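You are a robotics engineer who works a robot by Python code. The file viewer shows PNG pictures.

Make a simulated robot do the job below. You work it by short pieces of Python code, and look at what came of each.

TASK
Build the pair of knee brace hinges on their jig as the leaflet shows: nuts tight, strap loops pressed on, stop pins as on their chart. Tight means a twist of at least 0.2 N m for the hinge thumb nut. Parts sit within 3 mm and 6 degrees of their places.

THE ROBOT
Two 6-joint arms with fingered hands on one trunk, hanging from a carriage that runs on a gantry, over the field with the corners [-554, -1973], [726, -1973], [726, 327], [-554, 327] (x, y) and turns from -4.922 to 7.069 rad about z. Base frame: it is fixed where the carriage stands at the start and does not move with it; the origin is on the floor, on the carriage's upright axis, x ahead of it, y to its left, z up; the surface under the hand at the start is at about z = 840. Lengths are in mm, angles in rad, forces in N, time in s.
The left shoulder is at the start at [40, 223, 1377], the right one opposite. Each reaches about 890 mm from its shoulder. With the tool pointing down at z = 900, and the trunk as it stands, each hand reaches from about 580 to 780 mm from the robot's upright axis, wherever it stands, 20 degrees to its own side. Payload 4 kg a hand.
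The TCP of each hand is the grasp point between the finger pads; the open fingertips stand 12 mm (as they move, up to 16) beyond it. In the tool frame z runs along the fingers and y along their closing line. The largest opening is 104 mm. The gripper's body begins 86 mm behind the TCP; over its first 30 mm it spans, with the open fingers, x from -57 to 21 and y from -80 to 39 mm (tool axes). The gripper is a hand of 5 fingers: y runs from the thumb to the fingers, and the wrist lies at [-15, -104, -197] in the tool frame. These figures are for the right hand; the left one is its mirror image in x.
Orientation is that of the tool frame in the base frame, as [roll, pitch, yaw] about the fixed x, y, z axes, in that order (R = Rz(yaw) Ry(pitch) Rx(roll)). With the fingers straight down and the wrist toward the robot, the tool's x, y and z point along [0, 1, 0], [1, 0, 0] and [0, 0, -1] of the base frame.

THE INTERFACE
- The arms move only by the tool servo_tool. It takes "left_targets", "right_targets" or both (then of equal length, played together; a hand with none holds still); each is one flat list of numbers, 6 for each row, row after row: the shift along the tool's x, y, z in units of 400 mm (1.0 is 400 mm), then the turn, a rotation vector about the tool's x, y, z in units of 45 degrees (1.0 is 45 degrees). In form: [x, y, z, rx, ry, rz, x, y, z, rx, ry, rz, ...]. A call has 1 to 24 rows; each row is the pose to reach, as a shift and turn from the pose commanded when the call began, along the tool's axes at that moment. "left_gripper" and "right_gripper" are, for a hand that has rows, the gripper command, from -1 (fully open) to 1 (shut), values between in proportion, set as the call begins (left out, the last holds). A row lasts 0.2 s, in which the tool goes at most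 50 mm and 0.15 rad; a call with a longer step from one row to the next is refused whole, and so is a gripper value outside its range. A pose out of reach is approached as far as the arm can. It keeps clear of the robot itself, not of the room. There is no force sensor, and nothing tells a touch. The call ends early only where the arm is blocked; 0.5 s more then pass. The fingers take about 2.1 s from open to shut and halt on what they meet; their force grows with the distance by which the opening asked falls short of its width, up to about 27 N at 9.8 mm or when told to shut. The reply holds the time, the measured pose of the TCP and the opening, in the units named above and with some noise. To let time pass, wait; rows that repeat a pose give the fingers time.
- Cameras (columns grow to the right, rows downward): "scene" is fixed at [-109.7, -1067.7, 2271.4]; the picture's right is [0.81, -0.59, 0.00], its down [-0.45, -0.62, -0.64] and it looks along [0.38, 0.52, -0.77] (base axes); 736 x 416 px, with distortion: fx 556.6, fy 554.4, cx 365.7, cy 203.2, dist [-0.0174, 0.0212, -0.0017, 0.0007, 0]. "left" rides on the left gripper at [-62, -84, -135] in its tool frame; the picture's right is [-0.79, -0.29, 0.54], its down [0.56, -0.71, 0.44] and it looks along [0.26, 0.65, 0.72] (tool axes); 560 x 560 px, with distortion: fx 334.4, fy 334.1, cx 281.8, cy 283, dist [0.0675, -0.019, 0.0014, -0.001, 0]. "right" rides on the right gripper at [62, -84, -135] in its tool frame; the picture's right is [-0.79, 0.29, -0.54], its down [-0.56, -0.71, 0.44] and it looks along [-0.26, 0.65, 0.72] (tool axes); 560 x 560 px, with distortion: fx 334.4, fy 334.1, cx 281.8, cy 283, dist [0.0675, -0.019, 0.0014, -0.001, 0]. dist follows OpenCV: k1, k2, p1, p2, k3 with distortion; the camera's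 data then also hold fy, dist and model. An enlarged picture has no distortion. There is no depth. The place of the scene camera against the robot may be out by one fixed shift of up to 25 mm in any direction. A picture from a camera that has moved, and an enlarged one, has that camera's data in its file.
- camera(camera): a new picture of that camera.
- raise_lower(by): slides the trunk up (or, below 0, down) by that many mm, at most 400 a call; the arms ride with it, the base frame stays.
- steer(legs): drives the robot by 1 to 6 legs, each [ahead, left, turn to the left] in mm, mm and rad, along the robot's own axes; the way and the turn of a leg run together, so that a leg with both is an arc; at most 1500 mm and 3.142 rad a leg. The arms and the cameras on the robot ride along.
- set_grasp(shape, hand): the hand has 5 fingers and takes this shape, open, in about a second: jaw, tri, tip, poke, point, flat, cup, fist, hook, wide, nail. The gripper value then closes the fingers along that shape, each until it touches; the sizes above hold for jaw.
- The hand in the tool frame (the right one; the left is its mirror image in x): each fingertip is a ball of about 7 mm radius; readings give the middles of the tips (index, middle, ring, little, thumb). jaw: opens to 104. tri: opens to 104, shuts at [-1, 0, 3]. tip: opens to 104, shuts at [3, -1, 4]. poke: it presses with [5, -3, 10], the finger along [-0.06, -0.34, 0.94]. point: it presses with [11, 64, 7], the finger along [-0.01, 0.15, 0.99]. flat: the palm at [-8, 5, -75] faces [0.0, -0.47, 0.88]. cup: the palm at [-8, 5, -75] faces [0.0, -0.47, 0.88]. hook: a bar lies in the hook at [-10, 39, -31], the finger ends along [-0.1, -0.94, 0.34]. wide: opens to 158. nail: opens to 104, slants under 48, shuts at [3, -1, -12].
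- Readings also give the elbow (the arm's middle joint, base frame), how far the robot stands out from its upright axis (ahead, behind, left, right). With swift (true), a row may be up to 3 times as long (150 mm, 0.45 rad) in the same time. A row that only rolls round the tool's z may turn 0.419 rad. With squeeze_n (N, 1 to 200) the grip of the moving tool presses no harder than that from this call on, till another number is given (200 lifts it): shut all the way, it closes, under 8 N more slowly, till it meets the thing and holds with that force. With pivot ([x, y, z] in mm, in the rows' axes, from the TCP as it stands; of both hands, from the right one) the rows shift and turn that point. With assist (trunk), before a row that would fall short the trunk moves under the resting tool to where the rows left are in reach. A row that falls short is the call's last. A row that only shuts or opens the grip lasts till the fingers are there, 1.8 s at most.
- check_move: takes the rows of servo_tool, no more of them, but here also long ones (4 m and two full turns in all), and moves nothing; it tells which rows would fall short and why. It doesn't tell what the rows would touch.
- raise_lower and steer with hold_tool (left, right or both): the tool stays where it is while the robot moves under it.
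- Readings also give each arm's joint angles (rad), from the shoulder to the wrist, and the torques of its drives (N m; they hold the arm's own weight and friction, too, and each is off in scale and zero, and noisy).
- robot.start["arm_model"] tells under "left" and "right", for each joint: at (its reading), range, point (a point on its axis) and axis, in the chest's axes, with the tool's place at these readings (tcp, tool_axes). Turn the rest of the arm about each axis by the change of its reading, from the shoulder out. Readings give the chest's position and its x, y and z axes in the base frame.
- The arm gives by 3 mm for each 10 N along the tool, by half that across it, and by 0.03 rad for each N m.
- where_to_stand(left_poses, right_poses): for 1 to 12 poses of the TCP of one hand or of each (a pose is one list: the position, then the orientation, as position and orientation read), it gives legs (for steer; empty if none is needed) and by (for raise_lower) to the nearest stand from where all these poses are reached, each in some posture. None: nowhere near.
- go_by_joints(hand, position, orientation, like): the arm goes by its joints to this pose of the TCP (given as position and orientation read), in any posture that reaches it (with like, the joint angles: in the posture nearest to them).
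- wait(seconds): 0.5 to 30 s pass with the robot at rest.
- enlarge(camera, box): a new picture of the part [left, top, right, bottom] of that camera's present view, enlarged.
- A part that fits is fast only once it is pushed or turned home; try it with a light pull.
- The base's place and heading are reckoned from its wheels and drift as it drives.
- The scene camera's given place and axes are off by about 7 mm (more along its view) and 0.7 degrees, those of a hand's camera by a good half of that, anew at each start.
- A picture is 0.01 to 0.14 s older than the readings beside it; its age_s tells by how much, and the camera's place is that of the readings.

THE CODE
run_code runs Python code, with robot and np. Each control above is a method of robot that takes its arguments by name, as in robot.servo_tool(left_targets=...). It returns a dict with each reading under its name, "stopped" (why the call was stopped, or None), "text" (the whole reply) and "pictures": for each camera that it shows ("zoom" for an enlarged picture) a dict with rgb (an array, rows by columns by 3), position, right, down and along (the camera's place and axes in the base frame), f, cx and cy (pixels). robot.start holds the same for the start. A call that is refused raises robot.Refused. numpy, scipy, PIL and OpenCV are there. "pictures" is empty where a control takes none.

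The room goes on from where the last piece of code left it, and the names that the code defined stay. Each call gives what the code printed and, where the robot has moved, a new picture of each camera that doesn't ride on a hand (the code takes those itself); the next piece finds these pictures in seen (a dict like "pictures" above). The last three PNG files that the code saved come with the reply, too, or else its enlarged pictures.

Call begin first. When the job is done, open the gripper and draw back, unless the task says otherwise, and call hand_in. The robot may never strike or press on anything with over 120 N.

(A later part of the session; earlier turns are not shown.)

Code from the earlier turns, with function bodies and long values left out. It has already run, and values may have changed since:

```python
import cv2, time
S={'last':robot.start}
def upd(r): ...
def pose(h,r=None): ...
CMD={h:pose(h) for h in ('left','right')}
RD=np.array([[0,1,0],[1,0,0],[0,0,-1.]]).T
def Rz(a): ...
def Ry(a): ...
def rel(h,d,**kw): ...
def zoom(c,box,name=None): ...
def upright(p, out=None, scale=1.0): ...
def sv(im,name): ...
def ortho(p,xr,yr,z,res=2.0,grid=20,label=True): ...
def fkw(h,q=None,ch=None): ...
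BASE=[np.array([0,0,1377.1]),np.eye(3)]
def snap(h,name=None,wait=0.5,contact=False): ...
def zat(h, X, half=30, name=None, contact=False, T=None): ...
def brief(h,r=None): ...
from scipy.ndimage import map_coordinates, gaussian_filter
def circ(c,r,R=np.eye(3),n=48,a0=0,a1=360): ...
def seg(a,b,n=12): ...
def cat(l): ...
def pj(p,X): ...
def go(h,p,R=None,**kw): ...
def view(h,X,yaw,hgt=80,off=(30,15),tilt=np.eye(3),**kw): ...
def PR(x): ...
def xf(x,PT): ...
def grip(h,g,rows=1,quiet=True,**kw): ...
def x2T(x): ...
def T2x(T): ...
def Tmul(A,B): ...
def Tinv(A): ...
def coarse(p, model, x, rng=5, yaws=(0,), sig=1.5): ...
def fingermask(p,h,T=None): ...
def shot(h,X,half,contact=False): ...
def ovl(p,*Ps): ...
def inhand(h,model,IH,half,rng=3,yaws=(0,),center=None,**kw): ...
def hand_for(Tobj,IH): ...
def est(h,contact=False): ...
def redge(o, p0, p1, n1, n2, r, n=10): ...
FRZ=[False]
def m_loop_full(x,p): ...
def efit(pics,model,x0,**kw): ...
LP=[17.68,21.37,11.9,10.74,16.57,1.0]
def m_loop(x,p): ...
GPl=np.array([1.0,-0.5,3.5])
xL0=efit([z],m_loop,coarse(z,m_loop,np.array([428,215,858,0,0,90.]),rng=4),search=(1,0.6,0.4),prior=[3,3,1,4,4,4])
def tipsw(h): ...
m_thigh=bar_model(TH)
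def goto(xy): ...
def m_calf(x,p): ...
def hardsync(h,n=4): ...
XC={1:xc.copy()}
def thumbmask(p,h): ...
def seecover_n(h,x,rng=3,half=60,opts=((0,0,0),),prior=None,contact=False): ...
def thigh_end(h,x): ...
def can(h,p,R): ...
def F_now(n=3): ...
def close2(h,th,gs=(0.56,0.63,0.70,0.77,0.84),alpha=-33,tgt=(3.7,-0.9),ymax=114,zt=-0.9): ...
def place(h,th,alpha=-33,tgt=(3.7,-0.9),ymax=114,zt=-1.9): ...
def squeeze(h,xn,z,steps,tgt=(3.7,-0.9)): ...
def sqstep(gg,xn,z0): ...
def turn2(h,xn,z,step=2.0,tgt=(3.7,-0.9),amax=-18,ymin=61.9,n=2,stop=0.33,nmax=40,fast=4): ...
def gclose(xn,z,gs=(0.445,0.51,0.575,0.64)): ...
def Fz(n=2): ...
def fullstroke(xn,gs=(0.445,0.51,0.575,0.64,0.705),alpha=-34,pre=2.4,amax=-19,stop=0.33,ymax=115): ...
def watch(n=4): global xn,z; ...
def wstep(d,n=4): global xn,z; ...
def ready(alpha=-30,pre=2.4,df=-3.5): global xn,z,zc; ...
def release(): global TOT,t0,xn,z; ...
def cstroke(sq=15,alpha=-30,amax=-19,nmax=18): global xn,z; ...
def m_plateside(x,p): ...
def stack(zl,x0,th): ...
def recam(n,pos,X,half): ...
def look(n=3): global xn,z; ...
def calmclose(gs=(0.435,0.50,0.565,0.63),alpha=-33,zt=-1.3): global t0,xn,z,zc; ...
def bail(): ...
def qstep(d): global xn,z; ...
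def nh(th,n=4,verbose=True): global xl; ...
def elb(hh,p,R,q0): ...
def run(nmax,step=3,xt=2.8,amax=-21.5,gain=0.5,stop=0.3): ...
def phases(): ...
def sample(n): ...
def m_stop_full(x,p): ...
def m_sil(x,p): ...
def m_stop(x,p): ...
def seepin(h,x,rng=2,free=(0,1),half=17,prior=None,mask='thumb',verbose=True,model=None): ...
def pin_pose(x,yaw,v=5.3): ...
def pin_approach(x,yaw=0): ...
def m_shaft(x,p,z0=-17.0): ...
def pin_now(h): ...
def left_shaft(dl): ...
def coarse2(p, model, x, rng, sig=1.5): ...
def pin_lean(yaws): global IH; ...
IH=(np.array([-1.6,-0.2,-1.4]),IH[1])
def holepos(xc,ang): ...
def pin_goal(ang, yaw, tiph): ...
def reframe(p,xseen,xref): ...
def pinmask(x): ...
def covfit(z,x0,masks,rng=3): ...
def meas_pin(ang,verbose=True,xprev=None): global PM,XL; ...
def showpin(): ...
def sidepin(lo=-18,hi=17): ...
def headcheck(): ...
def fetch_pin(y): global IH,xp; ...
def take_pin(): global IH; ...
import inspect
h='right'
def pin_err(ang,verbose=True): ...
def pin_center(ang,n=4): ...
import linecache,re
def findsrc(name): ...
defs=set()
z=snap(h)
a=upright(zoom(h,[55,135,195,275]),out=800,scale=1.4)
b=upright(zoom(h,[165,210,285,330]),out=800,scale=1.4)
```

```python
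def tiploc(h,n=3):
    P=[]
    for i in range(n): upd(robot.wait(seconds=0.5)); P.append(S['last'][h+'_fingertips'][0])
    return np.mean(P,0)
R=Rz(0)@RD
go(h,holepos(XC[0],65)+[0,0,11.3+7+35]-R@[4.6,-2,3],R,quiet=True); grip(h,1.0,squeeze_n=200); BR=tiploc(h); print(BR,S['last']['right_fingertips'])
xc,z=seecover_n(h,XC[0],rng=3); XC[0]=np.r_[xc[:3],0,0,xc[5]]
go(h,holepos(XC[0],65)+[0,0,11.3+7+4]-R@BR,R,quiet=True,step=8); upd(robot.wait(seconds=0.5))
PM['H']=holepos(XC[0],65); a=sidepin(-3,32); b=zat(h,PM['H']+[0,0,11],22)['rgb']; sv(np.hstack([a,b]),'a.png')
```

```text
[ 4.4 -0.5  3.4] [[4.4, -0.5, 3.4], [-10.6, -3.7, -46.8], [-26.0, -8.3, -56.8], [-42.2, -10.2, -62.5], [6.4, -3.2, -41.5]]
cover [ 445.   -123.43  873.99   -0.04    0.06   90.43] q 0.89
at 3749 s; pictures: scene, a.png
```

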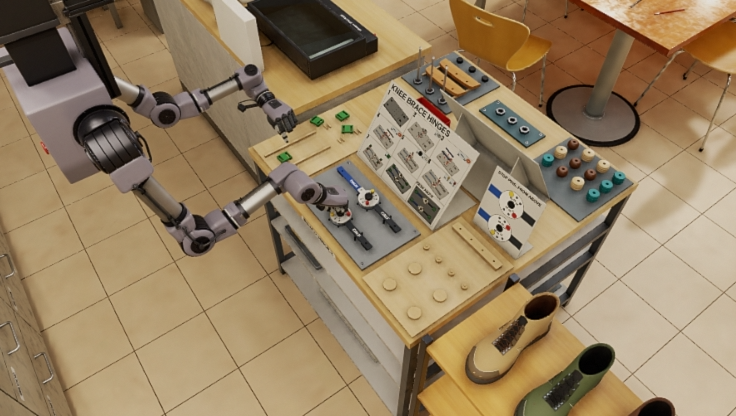

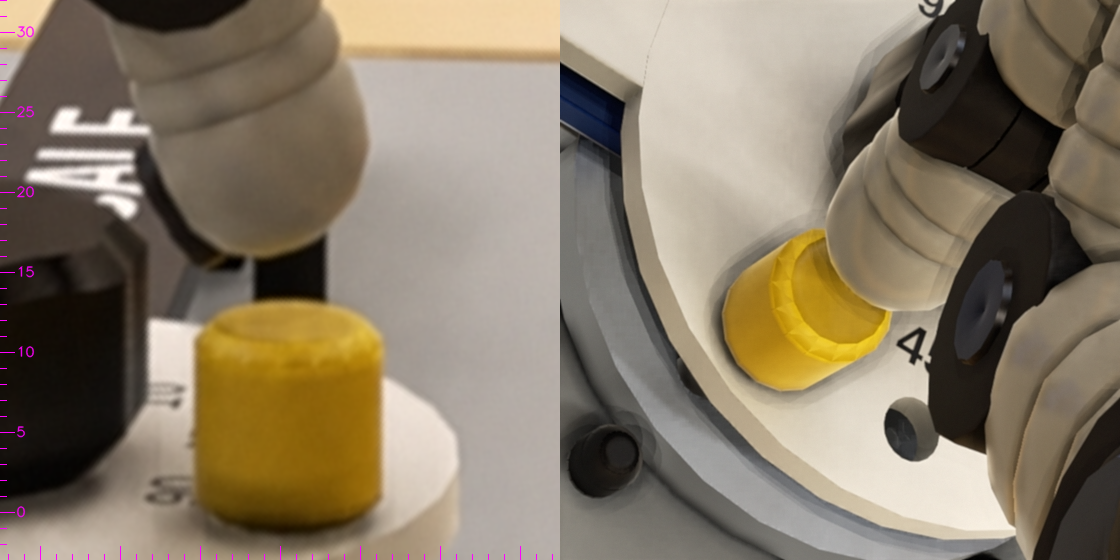

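```python
def zdev(h,n=2):
    v=[]
    for i in range(n):
        upd(robot.wait(seconds=0.5)); v+=[fkw(h)[0][2],pose(h)[0][2]]
    return np.mean(v)-CMD[h][0][2]
def press(h,steps,lim,pic=None):
    z0=zdev(h,3); ims=[]; tot=0
    for dz in steps:
        rel(h,[0,0,-dz],step=1.5,quiet=True); tot+=dz; d=zdev(h)-z0; print('down',tot,'give',round(d,2),'tip',S['last'][h+'_fingertips'][0])
        if pic: ims.append(pic())
        if d>lim: break
    return tot,ims
rel(h,[-2.2,0,0],quiet=True)
tot,ims=press(h,[4.5,2,1.5,1.5,1.5],2.8,lambda:sidepin(-3,27))
rel(h,[0,0,tot+3],step=3,quiet=True); ims.append(sidepin(-3,27))
sv(np.hstack([ims[0],ims[-2],ims[-1]]),'a.png')
```

```text
down 4.5 give 0.47 tip [4.4, -0.5, 3.4]
down 6.5 give 2.43 tip [4.8, -1.4, 3.1]
down 8.0 give 3.63 tip [5.5, 0.3, 2.4]
at 3758 s; pictures: scene, a.png
```

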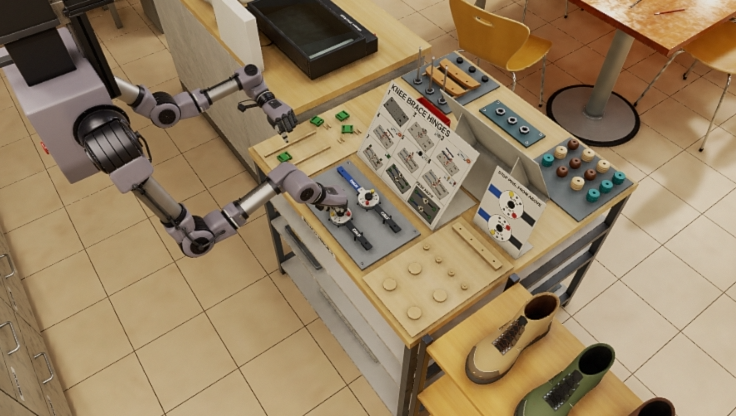

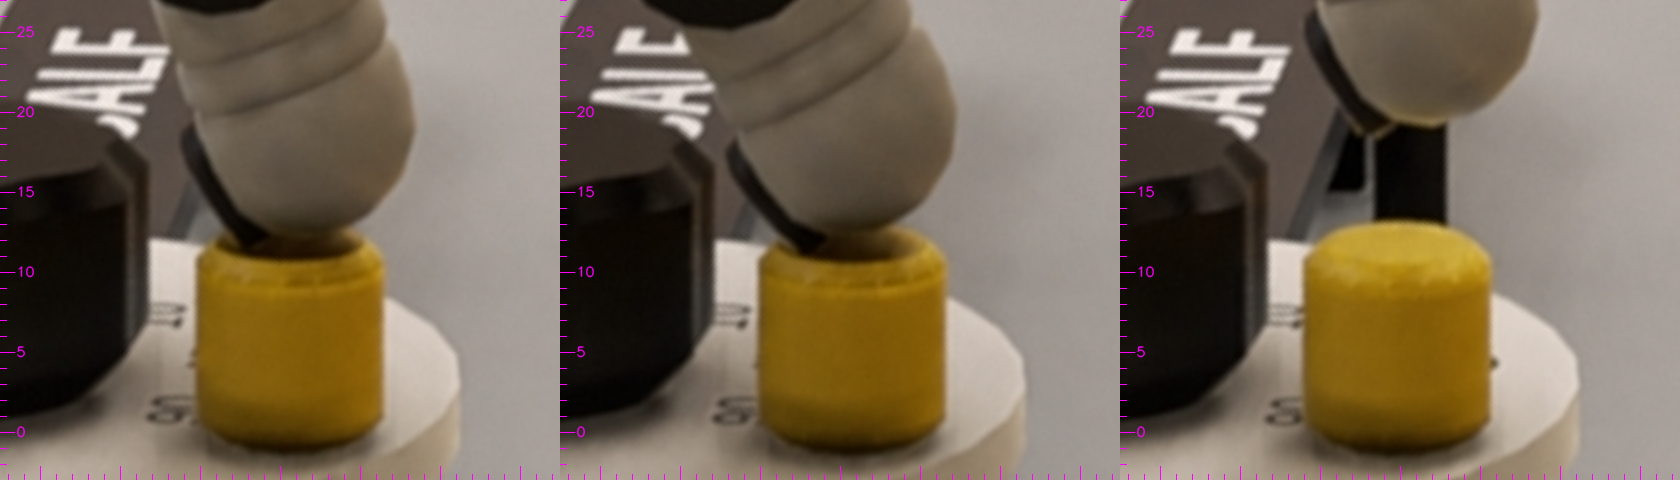

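```python
go(h,CMD[h][0]+[0,0,60],quiet=True)
print(xL0)
```

```text
[432.361 214.256 861.607   0.195   0.536  91.357]
at 3759 s; pictures: scene
```

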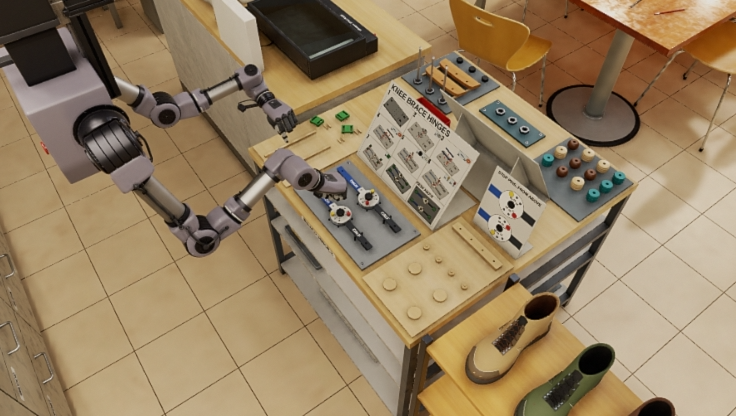

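```python
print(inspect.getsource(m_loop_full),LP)
print(inspect.getclosurevars(m_thigh).nonlocals, inspect.getclosurevars(m_calf).nonlocals)
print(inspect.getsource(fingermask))
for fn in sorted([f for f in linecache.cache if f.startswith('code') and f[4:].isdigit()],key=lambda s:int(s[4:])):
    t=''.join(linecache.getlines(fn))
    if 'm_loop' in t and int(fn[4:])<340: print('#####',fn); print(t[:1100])
```

```text
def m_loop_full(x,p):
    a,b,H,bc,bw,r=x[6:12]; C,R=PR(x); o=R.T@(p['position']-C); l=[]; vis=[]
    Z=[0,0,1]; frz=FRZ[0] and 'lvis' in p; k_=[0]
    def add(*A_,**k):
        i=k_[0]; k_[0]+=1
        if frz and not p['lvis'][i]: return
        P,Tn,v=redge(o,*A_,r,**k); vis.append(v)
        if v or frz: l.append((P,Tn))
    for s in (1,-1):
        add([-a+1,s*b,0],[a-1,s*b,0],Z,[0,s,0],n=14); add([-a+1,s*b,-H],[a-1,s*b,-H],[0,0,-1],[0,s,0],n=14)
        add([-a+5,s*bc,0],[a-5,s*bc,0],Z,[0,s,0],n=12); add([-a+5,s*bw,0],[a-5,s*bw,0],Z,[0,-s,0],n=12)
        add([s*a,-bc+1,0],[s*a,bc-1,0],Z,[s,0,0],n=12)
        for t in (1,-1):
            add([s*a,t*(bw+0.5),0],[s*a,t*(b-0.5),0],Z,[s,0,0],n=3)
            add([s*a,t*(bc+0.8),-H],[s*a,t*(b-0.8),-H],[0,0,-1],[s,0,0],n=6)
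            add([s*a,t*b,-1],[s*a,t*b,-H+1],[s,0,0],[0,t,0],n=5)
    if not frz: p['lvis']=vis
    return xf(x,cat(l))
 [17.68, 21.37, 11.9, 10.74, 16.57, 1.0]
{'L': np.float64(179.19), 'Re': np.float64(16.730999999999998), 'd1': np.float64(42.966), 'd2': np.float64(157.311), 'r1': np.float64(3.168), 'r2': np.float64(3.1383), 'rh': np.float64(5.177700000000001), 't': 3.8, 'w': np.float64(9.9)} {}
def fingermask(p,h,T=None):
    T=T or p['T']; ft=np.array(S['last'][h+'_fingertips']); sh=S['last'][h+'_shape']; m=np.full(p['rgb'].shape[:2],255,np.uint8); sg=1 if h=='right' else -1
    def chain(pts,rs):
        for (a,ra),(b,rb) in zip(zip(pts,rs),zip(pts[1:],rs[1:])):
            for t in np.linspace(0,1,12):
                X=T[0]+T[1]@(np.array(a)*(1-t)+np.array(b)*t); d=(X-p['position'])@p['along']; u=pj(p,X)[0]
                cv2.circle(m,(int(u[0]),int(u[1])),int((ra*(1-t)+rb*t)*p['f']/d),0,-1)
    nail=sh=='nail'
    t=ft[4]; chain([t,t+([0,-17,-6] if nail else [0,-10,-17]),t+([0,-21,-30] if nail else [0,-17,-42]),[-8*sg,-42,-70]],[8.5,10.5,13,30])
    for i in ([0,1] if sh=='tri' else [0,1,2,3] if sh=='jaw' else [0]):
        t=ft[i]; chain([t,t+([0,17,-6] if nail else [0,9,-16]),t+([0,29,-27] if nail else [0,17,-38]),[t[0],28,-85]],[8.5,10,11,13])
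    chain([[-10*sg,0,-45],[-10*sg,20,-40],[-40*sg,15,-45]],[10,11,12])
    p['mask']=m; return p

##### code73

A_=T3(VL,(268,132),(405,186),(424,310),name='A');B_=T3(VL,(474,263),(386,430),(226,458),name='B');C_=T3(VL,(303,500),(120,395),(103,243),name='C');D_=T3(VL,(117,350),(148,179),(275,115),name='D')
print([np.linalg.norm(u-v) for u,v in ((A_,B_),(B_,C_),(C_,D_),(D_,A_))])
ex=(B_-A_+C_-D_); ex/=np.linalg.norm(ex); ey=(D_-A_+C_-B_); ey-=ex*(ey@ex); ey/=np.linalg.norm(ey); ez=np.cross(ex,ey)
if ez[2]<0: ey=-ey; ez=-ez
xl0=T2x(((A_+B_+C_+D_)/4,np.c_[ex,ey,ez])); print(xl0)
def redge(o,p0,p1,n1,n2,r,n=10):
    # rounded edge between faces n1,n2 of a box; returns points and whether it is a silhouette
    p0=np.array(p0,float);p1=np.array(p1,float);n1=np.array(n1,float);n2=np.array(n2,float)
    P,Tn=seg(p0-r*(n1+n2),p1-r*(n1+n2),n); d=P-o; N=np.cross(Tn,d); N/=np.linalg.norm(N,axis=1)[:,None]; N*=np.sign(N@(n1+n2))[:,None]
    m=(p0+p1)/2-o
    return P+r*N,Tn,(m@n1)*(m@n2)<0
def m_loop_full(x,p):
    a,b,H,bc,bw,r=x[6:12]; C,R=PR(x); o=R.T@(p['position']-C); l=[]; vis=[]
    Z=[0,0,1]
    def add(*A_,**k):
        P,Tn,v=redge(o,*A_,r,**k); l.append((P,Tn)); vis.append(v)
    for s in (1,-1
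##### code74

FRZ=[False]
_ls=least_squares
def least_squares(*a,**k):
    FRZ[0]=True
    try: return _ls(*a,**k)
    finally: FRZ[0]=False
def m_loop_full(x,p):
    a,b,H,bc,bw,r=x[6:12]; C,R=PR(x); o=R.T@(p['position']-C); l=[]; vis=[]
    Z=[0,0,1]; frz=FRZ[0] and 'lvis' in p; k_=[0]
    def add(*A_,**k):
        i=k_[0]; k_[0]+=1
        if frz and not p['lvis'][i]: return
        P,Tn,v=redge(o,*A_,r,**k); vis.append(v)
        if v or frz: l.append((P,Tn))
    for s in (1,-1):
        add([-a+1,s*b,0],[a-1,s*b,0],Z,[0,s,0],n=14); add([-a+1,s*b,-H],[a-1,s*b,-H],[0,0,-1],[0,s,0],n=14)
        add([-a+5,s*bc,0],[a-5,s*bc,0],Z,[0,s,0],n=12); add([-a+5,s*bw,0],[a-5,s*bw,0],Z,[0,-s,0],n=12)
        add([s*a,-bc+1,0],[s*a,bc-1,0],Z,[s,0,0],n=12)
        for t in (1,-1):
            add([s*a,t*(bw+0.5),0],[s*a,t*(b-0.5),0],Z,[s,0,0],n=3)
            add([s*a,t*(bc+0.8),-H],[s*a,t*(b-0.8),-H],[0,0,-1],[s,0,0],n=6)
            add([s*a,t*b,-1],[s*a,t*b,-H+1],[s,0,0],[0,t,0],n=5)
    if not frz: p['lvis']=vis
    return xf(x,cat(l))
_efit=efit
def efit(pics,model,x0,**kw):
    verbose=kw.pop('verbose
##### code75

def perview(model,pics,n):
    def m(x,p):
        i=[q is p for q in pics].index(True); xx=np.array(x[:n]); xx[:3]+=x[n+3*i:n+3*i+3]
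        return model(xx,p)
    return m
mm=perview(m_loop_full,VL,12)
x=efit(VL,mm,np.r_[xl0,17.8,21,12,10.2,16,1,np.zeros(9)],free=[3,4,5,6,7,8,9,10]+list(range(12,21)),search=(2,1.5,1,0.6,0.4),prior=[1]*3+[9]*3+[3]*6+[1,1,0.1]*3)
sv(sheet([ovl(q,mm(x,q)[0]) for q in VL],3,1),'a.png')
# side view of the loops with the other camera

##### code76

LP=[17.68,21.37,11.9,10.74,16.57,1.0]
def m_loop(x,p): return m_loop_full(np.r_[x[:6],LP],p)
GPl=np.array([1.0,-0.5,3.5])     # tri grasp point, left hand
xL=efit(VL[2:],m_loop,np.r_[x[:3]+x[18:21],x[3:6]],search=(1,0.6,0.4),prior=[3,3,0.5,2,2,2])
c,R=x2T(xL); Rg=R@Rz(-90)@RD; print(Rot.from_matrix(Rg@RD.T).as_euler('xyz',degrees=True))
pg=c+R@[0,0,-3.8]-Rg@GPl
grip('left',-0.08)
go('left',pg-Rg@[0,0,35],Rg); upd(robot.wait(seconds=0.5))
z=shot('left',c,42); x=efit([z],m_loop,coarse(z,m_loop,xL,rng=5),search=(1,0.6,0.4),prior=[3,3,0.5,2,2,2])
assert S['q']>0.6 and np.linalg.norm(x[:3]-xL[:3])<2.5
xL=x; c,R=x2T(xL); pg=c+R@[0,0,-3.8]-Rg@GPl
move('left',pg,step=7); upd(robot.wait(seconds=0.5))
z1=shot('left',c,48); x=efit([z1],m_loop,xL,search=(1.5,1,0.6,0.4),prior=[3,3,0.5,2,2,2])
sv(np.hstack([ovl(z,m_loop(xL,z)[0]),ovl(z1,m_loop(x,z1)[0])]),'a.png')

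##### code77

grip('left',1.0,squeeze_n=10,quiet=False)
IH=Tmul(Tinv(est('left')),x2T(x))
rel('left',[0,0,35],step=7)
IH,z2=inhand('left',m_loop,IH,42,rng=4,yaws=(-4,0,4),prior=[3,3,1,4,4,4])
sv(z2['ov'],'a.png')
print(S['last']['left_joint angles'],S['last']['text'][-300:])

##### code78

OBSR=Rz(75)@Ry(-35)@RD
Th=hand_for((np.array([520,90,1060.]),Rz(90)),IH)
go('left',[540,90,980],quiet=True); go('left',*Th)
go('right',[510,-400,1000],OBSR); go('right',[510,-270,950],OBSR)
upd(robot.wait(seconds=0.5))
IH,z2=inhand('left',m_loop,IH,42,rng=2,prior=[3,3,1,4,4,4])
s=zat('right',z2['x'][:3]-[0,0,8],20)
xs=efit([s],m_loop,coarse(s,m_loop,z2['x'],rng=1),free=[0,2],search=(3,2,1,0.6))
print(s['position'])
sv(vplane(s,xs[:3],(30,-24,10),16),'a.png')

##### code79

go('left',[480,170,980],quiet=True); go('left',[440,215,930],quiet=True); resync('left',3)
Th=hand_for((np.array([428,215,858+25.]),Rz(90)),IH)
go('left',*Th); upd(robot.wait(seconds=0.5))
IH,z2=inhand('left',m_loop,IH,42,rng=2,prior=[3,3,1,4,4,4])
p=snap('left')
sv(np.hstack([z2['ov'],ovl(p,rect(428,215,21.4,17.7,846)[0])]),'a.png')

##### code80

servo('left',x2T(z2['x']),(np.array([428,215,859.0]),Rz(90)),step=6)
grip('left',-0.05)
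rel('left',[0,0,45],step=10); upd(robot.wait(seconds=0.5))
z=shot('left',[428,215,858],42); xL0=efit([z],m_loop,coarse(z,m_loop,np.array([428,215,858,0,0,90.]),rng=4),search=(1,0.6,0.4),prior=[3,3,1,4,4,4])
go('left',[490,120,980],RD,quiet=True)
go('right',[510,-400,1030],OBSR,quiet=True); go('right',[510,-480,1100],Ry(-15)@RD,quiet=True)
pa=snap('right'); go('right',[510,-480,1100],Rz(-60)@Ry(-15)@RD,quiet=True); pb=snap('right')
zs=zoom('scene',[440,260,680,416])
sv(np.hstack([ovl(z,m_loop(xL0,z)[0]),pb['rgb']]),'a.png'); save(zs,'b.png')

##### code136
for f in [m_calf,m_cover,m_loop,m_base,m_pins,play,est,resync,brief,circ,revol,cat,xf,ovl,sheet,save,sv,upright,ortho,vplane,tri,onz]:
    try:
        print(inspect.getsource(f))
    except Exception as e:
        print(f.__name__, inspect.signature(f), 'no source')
at 3759 s; pictures: none, as the robot has not moved
```

```python
go('right',BASE[0]*[1,1,0]+[500,-330,1010],Rz(20)@Ry(-10)@RD,quiet=True)
go('left',BASE[0]*[1,1,0]+[520,320,980],RD,quiet=True)
upd(robot.set_grasp(shape='tri',hand='left')); grip('left',-0.08,squeeze_n=200)
goto([-20,-90]); hardsync('left',2); hardsync('right',2)
h='left'
go(h,[560,270,980],RD,quiet=True); p1=snap(h)
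sv(ortho(p1,(380,780),(130,370),856,res=2.5),'a.png'); sv(p1['rgb'],'b.png')
```

```text
base [ -21.4  -92.6 1377.1] 0.06
at 3772 s; pictures: scene, a.png, b.png
```

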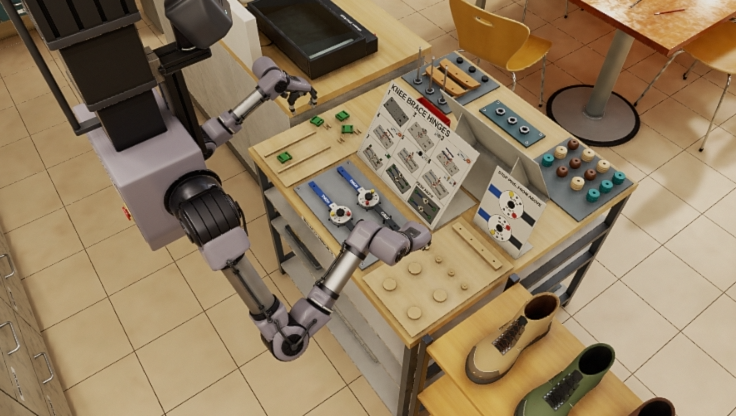

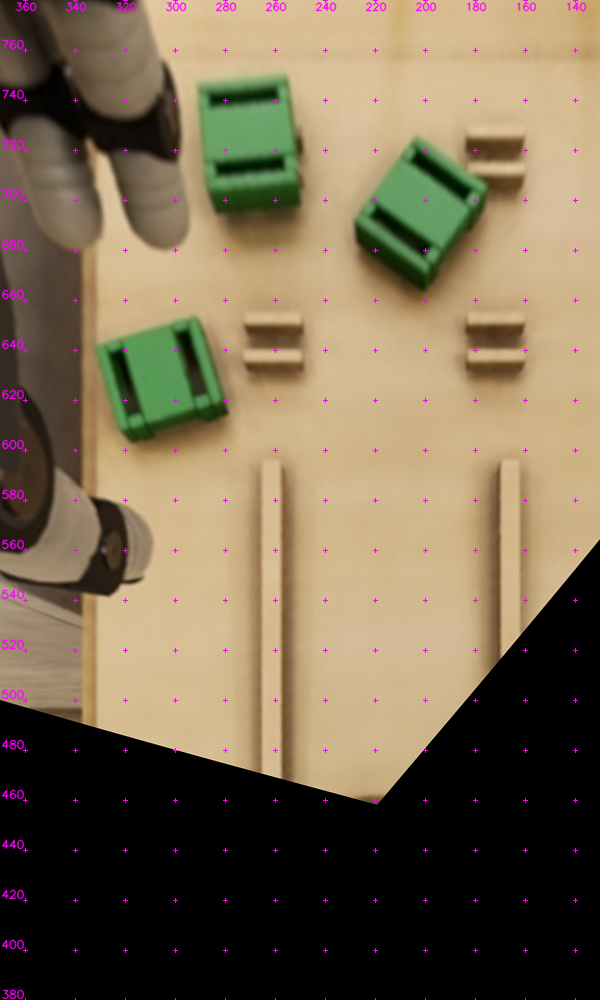

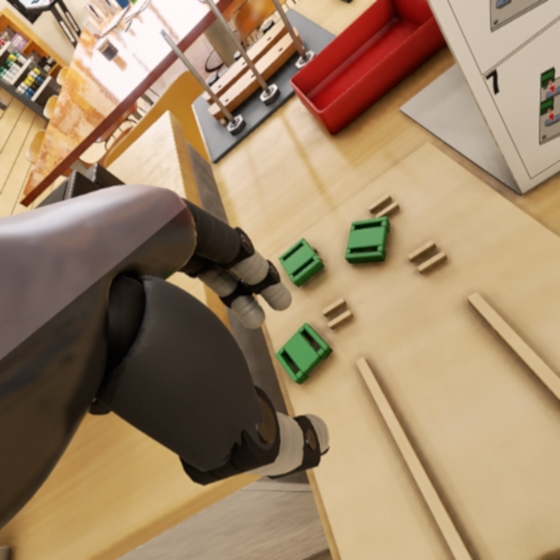

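```python
go(h,BASE[0]*[1,1,0]+[520,330,960],RD,quiet=True)
goto([-90,-170]); hardsync('left',3); hardsync('right',2)
def thighT(k):
    c,R=x2T(XC[k]); return np.r_[c+[0,0,-14.4+5.25],0,0,XC[k][5]]
XT={k_:thighT(k_) for k_ in (0,1)}
k=0
E=XT[k][:3]+x2T(XT[k])[1]@[157.3,0,0]; print(E)
view(h,E,0,hgt=70,off=(30,10))
xt,z=thigh_end(h,XT[k]); 
view(h,xL0[:3],0,hgt=50,off=(0,0))
z2=shot(h,xL0[:3],42); xL=efit([z2],m_loop,coarse(z2,m_loop,xL0,rng=6),search=(1.5,1,0.6,0.4),prior=[3,3,2,2,2,2])
sv(np.hstack([z['ov'],ovl(z2,m_loop(xL,z2)[0])]),'a.png')
```

```text
base [ -89.  -168.8 1377.1] 0.06
[443.823  33.862 864.84 ]
end hole [443.8  34.3 864.8] yaw 90.7 q 0.91
fit [435.63 214.55 860.34   0.4    0.59  91.74] n 84 good 0.9 med 0.031
at 3781 s; pictures: scene, a.png
```

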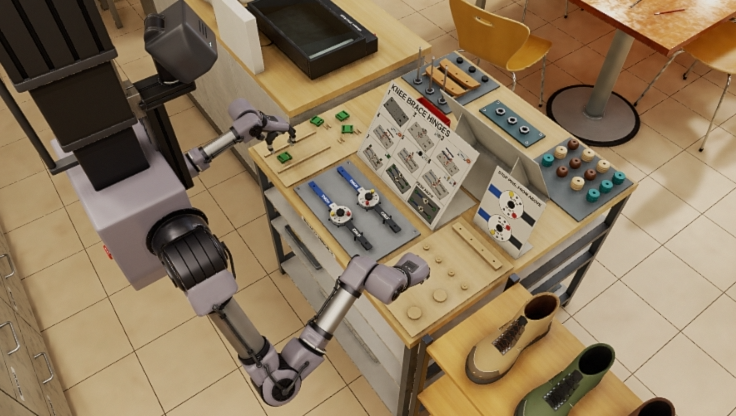

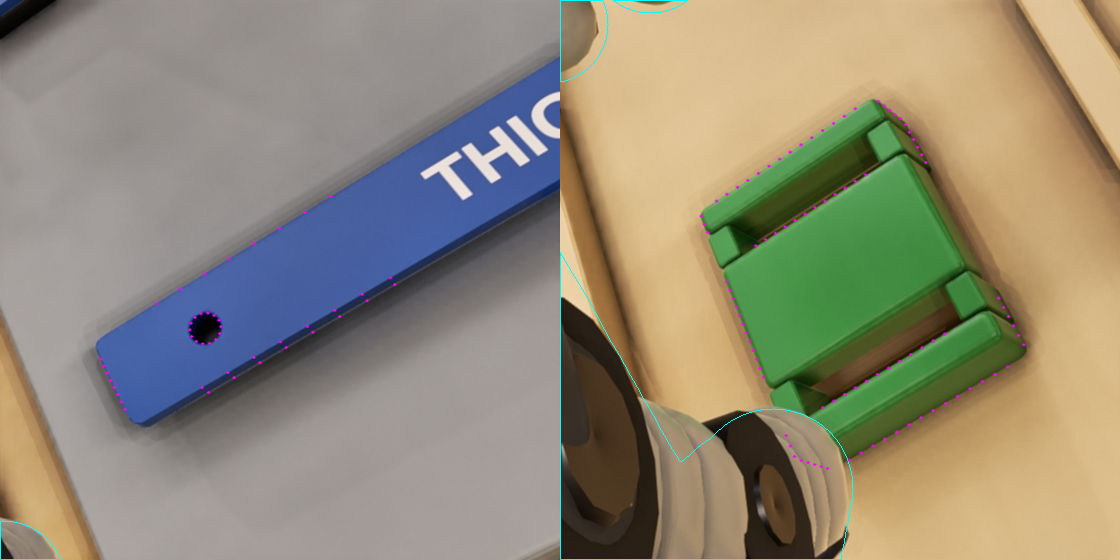

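```python
def seeloop(h,x,rng=2,half=42,prior=(3,3,0.7,2,2,2),verbose=True,yaws=(0,)):
    z=shot(h,x[:3]-[0,0,3],half); x1=efit([z],m_loop,coarse(z,m_loop,x,rng=rng,yaws=yaws) if rng else x,search=(1.2,0.8,0.5,0.3),prior=list(prior),verbose=verbose)
    z['ov']=ovl(z,m_loop(x1,z)[0]); z['x']=x1; return x1,z
def loop_pose(x,flip=0,level=True,depth=3.8):
    c,R=x2T(x)
    if level: R=Rz(x[5])
    Rg=R@Rz(-90+flip)@RD; return c+R@[0,0,-depth]-Rg@GPl,Rg
def loop_approach(x,flip=0,level=True):
    p,R=loop_pose(x,flip,level); go(h,p-R@[0,0,30],R,quiet=True); upd(robot.wait(seconds=0.5))
    x,z1=seeloop(h,x,rng=3); assert S['q']>0.55
    p,R=loop_pose(x,flip,level); go(h,p-R@[0,0,14],R,quiet=True,step=8); upd(robot.wait(seconds=0.5))
    x,z2=seeloop(h,x,rng=1.5); assert S['q']>0.55
    p,R=loop_pose(x,flip,level); go(h,p,R,quiet=True,step=5); upd(robot.wait(seconds=0.5))
    x,z3=seeloop(h,x,rng=1.2,half=46); c,Rl=x2T(x); print('tips in loop frame',((tipsw(h)-c)@Rl).round(1)); brief(h)
    sv(np.hstack([z1['ov'],z2['ov'],z3['ov']]),'a.png'); return x
xL=loop_approach(xL)
```

```text
fit [435.22 215.1  860.39   0.35   0.2   91.75] n 78 good 0.9 med 0.04
fit [435.52 215.14 860.48   0.37  -0.07  91.96] n 81 good 0.88 med 0.034
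fit [435.84 214.7  860.11   0.31  -0.9   92.66] n 72 good 0.9 med 0.052
tips in loop frame [[ -9.8 -35.3  -3.2]
 [  9.1 -35.7  -4.4]
 [ -0.1  35.8  -3.5]]
left t 3784.4 cmd [436.1 214.2 860.2] fk-cmd [-0.3  0.1 -1. ] [-0.2  0.  -0.2] w 56.4
at 3784 s; pictures: scene, a.png
```

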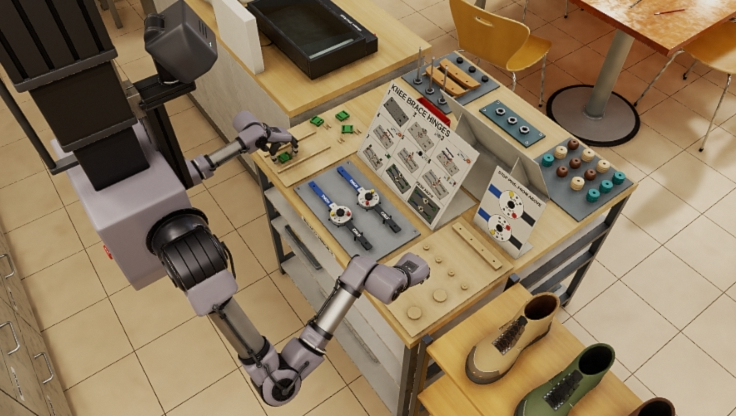

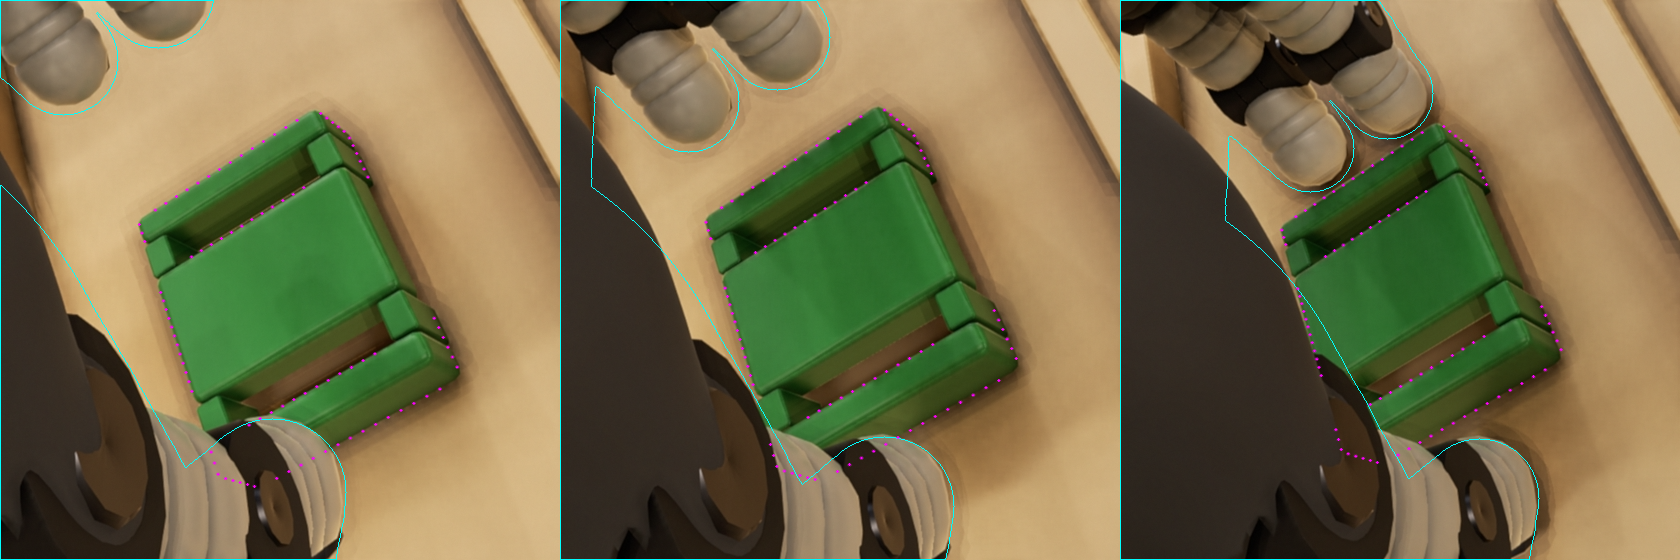

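```python
def loop_take(x,up=35):
    global IH
    grip(h,0.1,squeeze_n=200); grip(h,1.0,squeeze_n=10,quiet=False)
    IH=Tmul(Tinv(est(h)),x2T(x))
    rel(h,[0,0,8],step=3,quiet=True); rel(h,[0,0,up-8],step=7,quiet=True); upd(robot.wait(seconds=0.5))
    IH,z2=inhand(h,m_loop,IH,36,rng=3,yaws=(-4,0,4),prior=[3,3,1,4,4,4]); print(S['last'][h+'_fingertips']); return z2
z2=loop_take(np.r_[xL[:3],0,0,92]); sv(np.hstack([z2['ov'],z2['rgb']]),'a.png')
```

```text
grip 1.0 w 39.4 [[-7.6, 25.8, 3.3], [10.5, 25.9, 4.4], [27.5, -6.4, -64.2], [43.0, -7.7, -69.5], [0.3, -27.4, 3.1]]
fit [436.14 215.15 894.88  -0.3   -0.22  92.76] n 47 good 0.91 med 0.021
in hand [0.96 0.04 0.14] change [0.43 0.19 0.22] [-0.3   0.22 -0.76]
[[-7.6, 25.8, 3.3], [10.5, 25.9, 4.4], [27.0, -5.1, -65.2], [43.9, -7.4, -70.8], [0.3, -27.4, 3.1]]
at 3791 s; pictures: scene, a.png
```

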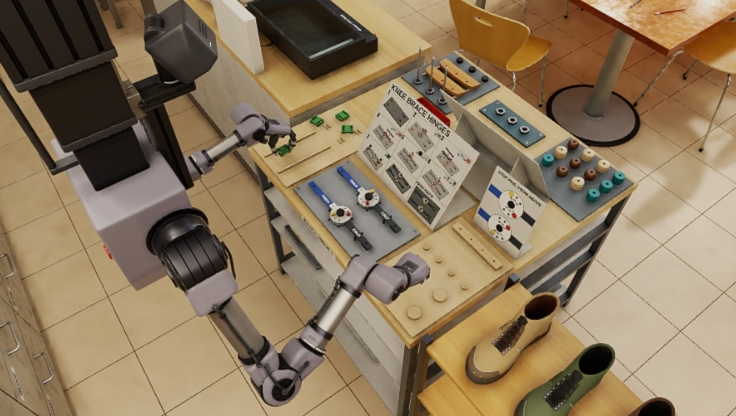

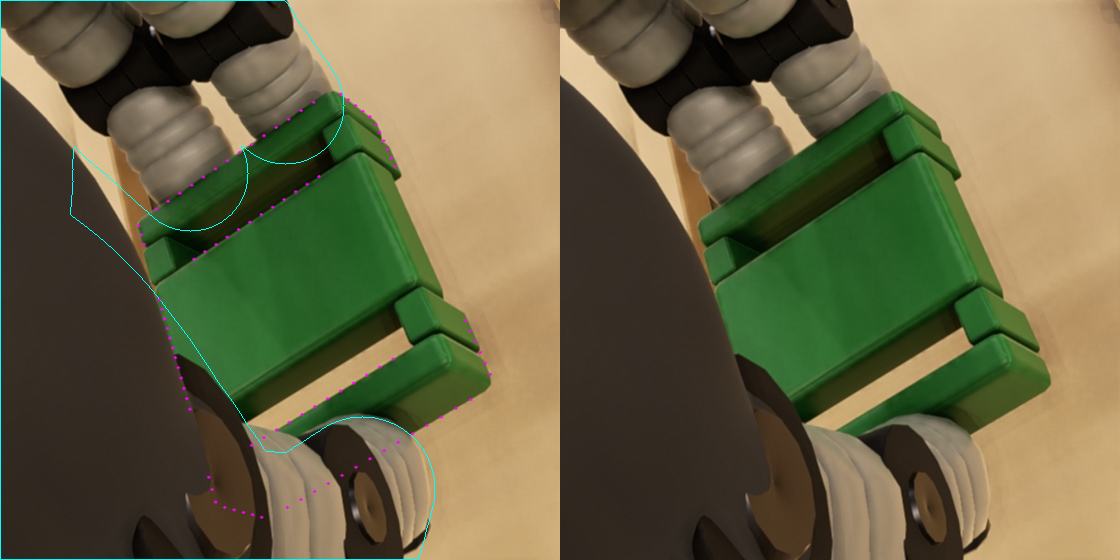

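```python
XT[0]=xt
def loopgoal(xb,s,hgt,flip=0):
    c,R=x2T(np.r_[xb[:3],0,0,xb[5]]); return c+R@[s,0,8.4+hgt],R@Rz(flip)
go(h,CMD[h][0]+[0,0,15],quiet=True)
go(h,*hand_for(loopgoal(XT[0],157.3,30),IH),quiet=True)
for yw,x in ((105,555),(100,560),(90,570),(90,590)):
    print(yw,x,can('right',BASE[0]*[1,1,0]+[x,-30,945],Rz(yw)@Ry(-35)@RD)[:100])
```

```text
105 555 every row is in reach
100 560 every row is in reach
90 570 every row is in reach
90 590 every row is in reach
at 3793 s; pictures: scene
```

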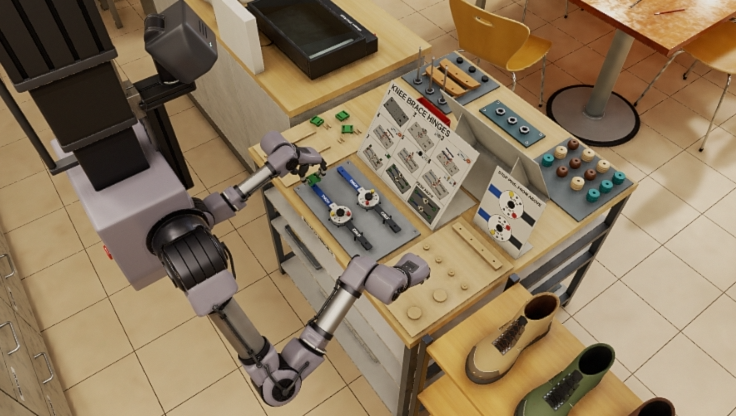

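```python
ROR=Rz(92)@Ry(-35)@RD
go('right',BASE[0]*[1,1,0]+[560,-200,990],ROR,quiet=True); go('right',BASE[0]*[1,1,0]+[585,-30,945],ROR,quiet=True); hardsync('right',2)
xl=T2x(Tmul(est(h),IH))
zr=zat('right',xl[:3]-[0,0,20],36); zl=shot(h,xl[:3]+[0,-15,-15],55); print(zr['position'])
sv(np.hstack([ovl(zr,m_loop(xl,zr)[0],m_thigh(XT[0],zr)[0]),zr['rgb'],ovl(zl,m_loop(xl,zl)[0],m_thigh(XT[0],zl)[0])]),'a.png')
```

```text
[ 442.894 -346.346 1004.648]
at 3798 s; pictures: scene, a.png
```

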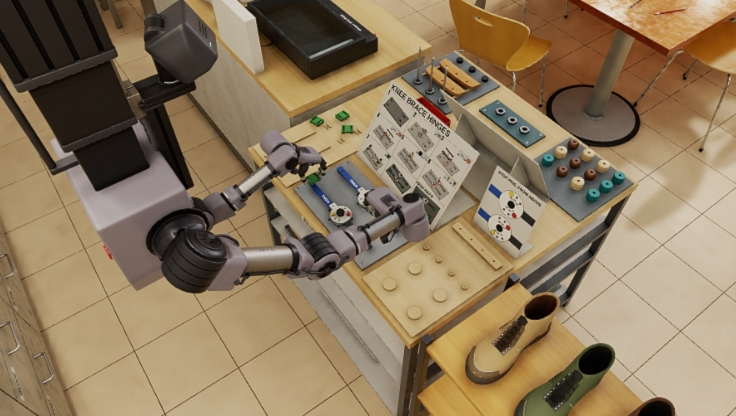

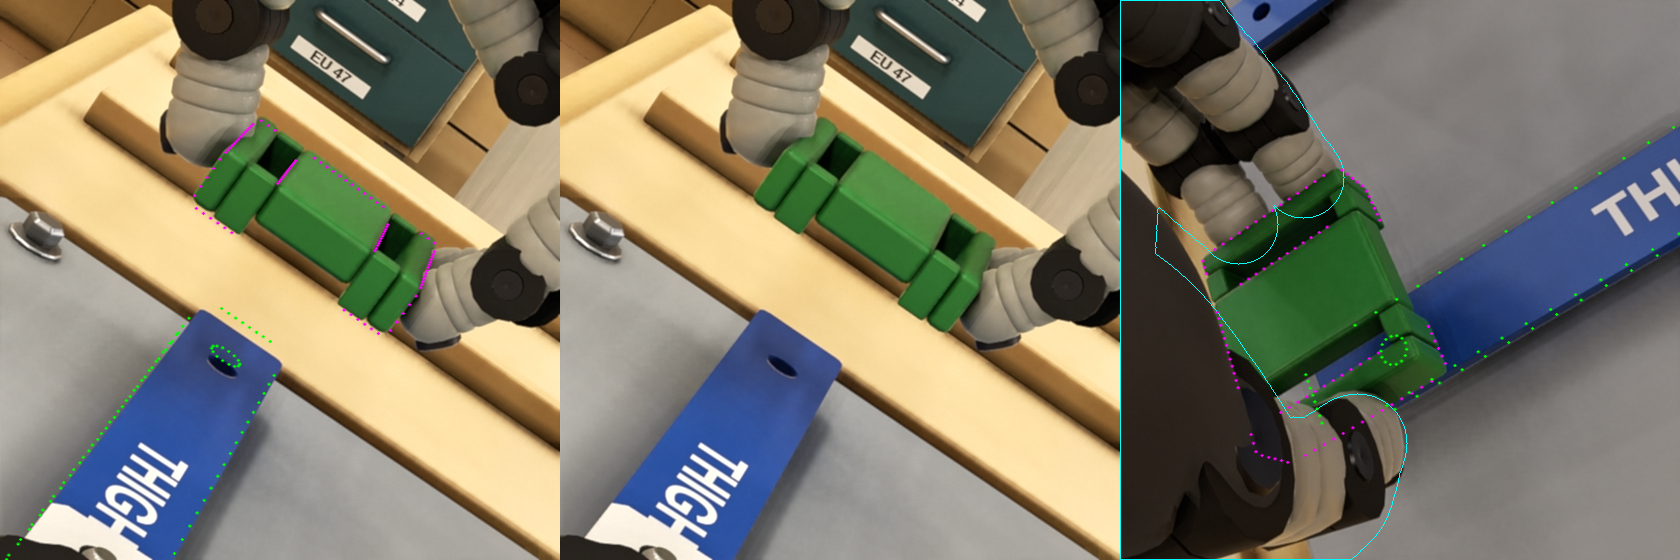

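```python
def barortho(z,x,s0,s1,w=13,res=8):
    c,R=x2T(x); Sg,Wg=np.meshgrid(np.arange(s0,s1,1/res),np.arange(w,-w,-1/res))
    uv=pj(z,(c+Sg[...,None]*R[:,0]+Wg[...,None]*R[:,1]).reshape(-1,3)).reshape(*Sg.shape,2).astype(np.float32)
    return cv2.remap(z['rgb'],uv[...,0],uv[...,1],cv2.INTER_CUBIC)
def textpts(im,s0,w=13,res=8,step=14):
    g=gaussian_filter(im.astype(np.float32).min(-1),1.0); core=g[int((w-8)*res):int((w+8)*res)]; thr=(np.percentile(core,97)+np.percentile(core,20))/2
    m=(g>thr).astype(np.uint8); m[:int((w-8)*res)]=0; m[int((w+8)*res):]=0
    P=[];T=[]
    for cn in cv2.findContours(m,cv2.RETR_LIST,cv2.CHAIN_APPROX_NONE)[0]:
        cn=cn[:,0].astype(float)
        if len(cn)<40: continue
        for i in range(0,len(cn),step):
            a,b,c=cn[i-4],cn[i],cn[(i+4)%len(cn)]
            if np.linalg.norm((a+c)/2-b)>0.6: continue
            t=(c-a)/np.linalg.norm(c-a); n=np.array([t[1],-t[0]]); ks=np.linspace(-2,2,17); v=map_coordinates(g,[b[1]+ks*n[1],b[0]+ks*n[0]],order=1); b=b+ks[np.abs(v-thr).argmin()]*n
            P.append([s0+b[0]/res,w-b[1]/res,0]); T.append([t[0],-t[1],0])
    return np.array(P),np.array(T)
def m_tend(x,p):
    P,Tn=m_thigh(x,p); c,R=x2T(x[:6]); s=(P-c)@R[:,0]; return P[s>75],Tn[s>75]
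def loopmask(z,x,m=1.5):
    q=dict(z); q['mask']=z['mask'].copy() if 'mask' in z else np.full(z['rgb'].shape[:2],255,np.uint8)
    P=np.vstack([xf(x,(np.array([[a*(17.7+m),b*(21.4+m),c] for a in (1,-1) for b in (1,-1) for c in (m,-11.9-m)]),np.zeros((8,3))))[0]])
    cv2.fillConvexPoly(q['mask'],cv2.convexHull(pj(z,P).astype(np.int32)),0); return q
rel(h,[0,45,0],quiet=True); upd(robot.wait(seconds=0.5))
xl=T2x(Tmul(est(h),IH)); c,R=x2T(XT[0])
z=loopmask(shot(h,c+R@[128,0,0],52),xl)
xt=efit([z],m_tend,coarse(z,m_tend,XT[0],rng=3),search=(1.2,0.6,0.3),prior=[3,3,2,0.3,0.3,2])
print(xt[:3]+x2T(xt)[1]@[157.3,0,0])
im=barortho(z,xt,65,185); TT=textpts(barortho(z,xt,70,145),70); print(TT[0].min(0),TT[0].max(0),len(TT[0]))
sv(ovl(z,m_tend(xt,z)[0],xf(xt,TT)[0]),'a.png'); sv(im,'b.png')
```

```text
fit [ 444.44 -124.68  865.22    0.01    0.01   90.43] n 66 good 0.97 med 0.052
[443.257  32.612 865.194]
[75.6   -4.625  0.   ] [107.844   4.344   0.   ] 68
at 3800 s; pictures: scene, a.png, b.png
```

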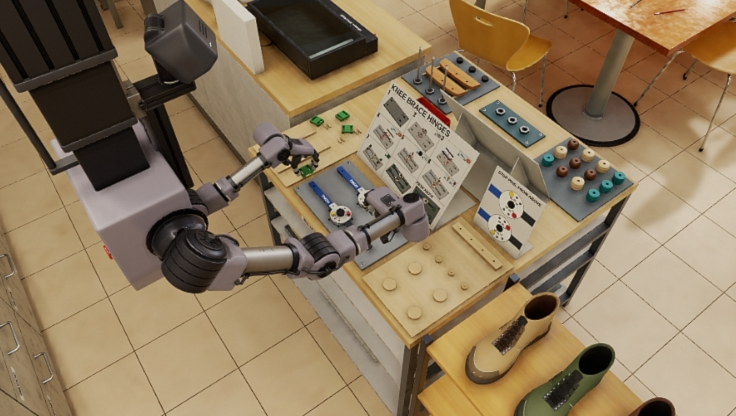

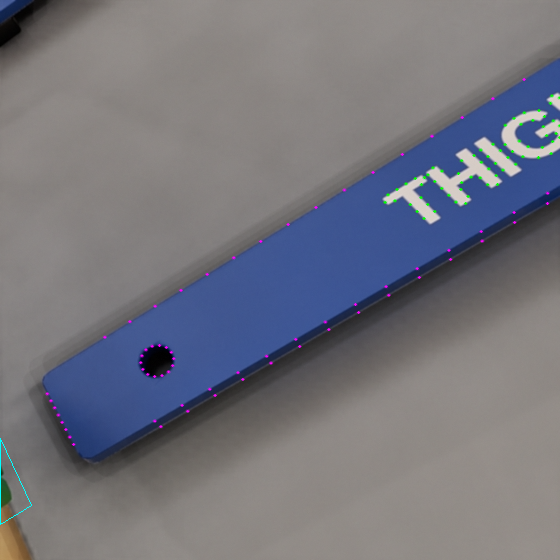

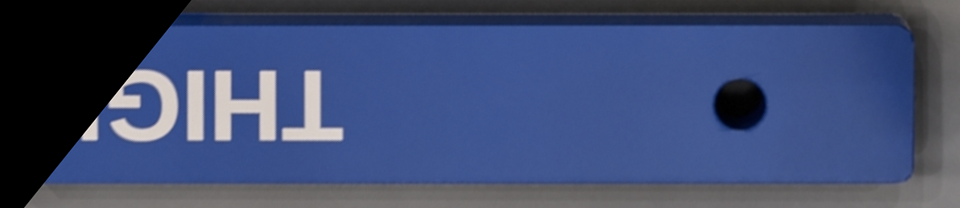

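```python
TTh=(TT[0][TT[0][:,0]>82]-[157.3,0,0],TT[1][TT[0][:,0]>82])
def m_tb(x,p):
    C,R=PR(x); o=R.T@(p['position']-C); w=9.9
    l=[circ([0,0,0],3.14,n=20),seg([-80,w,0],[20,w,0],36),seg([-80,-w,0],[20,-w,0],36),seg([21.9,-7,0],[21.9,7,0],8),TTh]
    return xf(x,cat(l))
HC=[8.4]
def m_loop2(x,p):
    a,b,H,bc,bw,r=LP; Hc=x[6] if len(x)>6 else HC[0]; C,R=PR(x); o=R.T@(p['position']-C); l=[]; vis=[]
    Z=[0,0,1]; frz=FRZ[0] and 'lvis2' in p; k_=[0]
    def add(*A_,ok=True,**k):
        i=k_[0]; k_[0]+=1
        if frz and not p['lvis2'][i]: return
        P,Tn,v=redge(o,*A_,r,**k); v=v and ok; vis.append(v)
        if v or frz: l.append((P,Tn))
    steep=o[2]>0.7*np.hypot(o[0],o[1])
    for s in (1,-1):
        add([-a+1,s*b,0],[a-1,s*b,0],Z,[0,s,0],n=14,ok=steep); add([-a+1,s*b,-H],[a-1,s*b,-H],[0,0,-1],[0,s,0],n=14,ok=steep)
        add([-a+5,s*bc,0],[a-5,s*bc,0],Z,[0,s,0],n=12,ok=steep); add([-a+5,s*bw,0],[a-5,s*bw,0],Z,[0,-s,0],n=12,ok=steep)
        add([s*a,-bc+1,0],[s*a,bc-1,0],Z,[s,0,0],n=12)
        add([s*a,-bc+(5 if steep else 1),-Hc],[s*a,bc-(5 if steep else 1),-Hc],[0,0,-1],[s,0,0],n=12)
        for t in (1,-1):
            add([s*a,t*(bw+0.5),0],[s*a,t*(b-0.5),0],Z,[s,0,0],n=3)
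            add([s*a,t*(bc+1),-H],[s*a,t*(bw-1),-H],[0,0,-1],[s,0,0],n=4); add([s*a,t*(bw+1),-H],[s*a,t*(b-1),-H],[0,0,-1],[s,0,0],n=3)
            add([s*a,t*b,-(1 if steep else 6)],[s*a,t*b,-H+1],[s,0,0],[0,t,0],n=6,ok=s*o[0]>0)
            add([s*a,t*bc,-Hc-0.3],[s*a,t*bc,-H+0.8],[s,0,0],[0,-t,0],n=3,ok=s*o[0]>0 and not steep)
    if not frz: p['lvis2']=vis
    return xf(x,cat(l))
XB=np.r_[xt[:3]+x2T(xt)[1]@[157.3,0,0],0,0,xt[5]]
go(h,*hand_for(loopgoal(XB,0,7),IH),quiet=True,step=12); upd(robot.wait(seconds=0.5))
def barmask_fit(z,model,x,xl,rng,prior):
    q=loopmask(z,xl); x1=efit([q],model,coarse2(q,model,x,rng) if rng else x,search=(1.2,0.6,0.3),prior=prior,verbose=False); return x1,S['q'],q
xl=T2x(Tmul(est(h),IH)); c,R=x2T(XB)
zl=shot(h,c+R@[-25,0,3],52); xbl,ql,zlq=barmask_fit(zl,m_tb,XB,xl,2,[3,3,0.7,0.3,0.3,1]); zl=thumbmask(zl,h)
zr=zat('right',c+[0,0,5],30); zr['mask']=np.full((560,560),255,np.uint8); xbr,qr,zrq=barmask_fit(zr,m_tb,XB,xl+[0,0,-1.2,0,0,0],3,[3,1,3,0.3,0.3,1]); print(xbl,ql,xbr,qr)
a=reframe(zl,xbl,XB); b=reframe(zr,xbr,XB); x0=T2x(Tmul(Tmul(x2T(XB),Tinv(x2T(xbl))),x2T(xl)))
x1=efit([a,b],m_loop2,np.r_[x0,8.4],search=(1.5,0.8,0.5,0.3),prior=[3,3,3,3,3,3,2]); print(T2x(Tmul(Tinv(x2T(XB)),x2T(x1[:6]))),T2x(Tmul(Tinv(x2T(XB)),x2T(x0))))
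sv(np.hstack([ovl(a,m_loop2(x1,a)[0],m_tb(XB,a)[0]),ovl(b,m_loop2(x1,b)[0],m_tb(XB,b)[0])]),'a.png')
```

```text
[443.202  32.524 865.004   0.027  -0.005  90.65 ] 1.0 [444.429  30.272 864.268  -0.01   -0.026  90.481] 1.0
fit [442.7   32.21 882.11   1.13  -0.41  90.82   7.43] n 133 good 0.88 med 0.061
[-0.395  0.558 16.914  1.129 -0.407  0.389] [ 0.315 -0.2   15.494 -0.026  0.001 -0.219]
at 3801 s; pictures: scene, a.png
```

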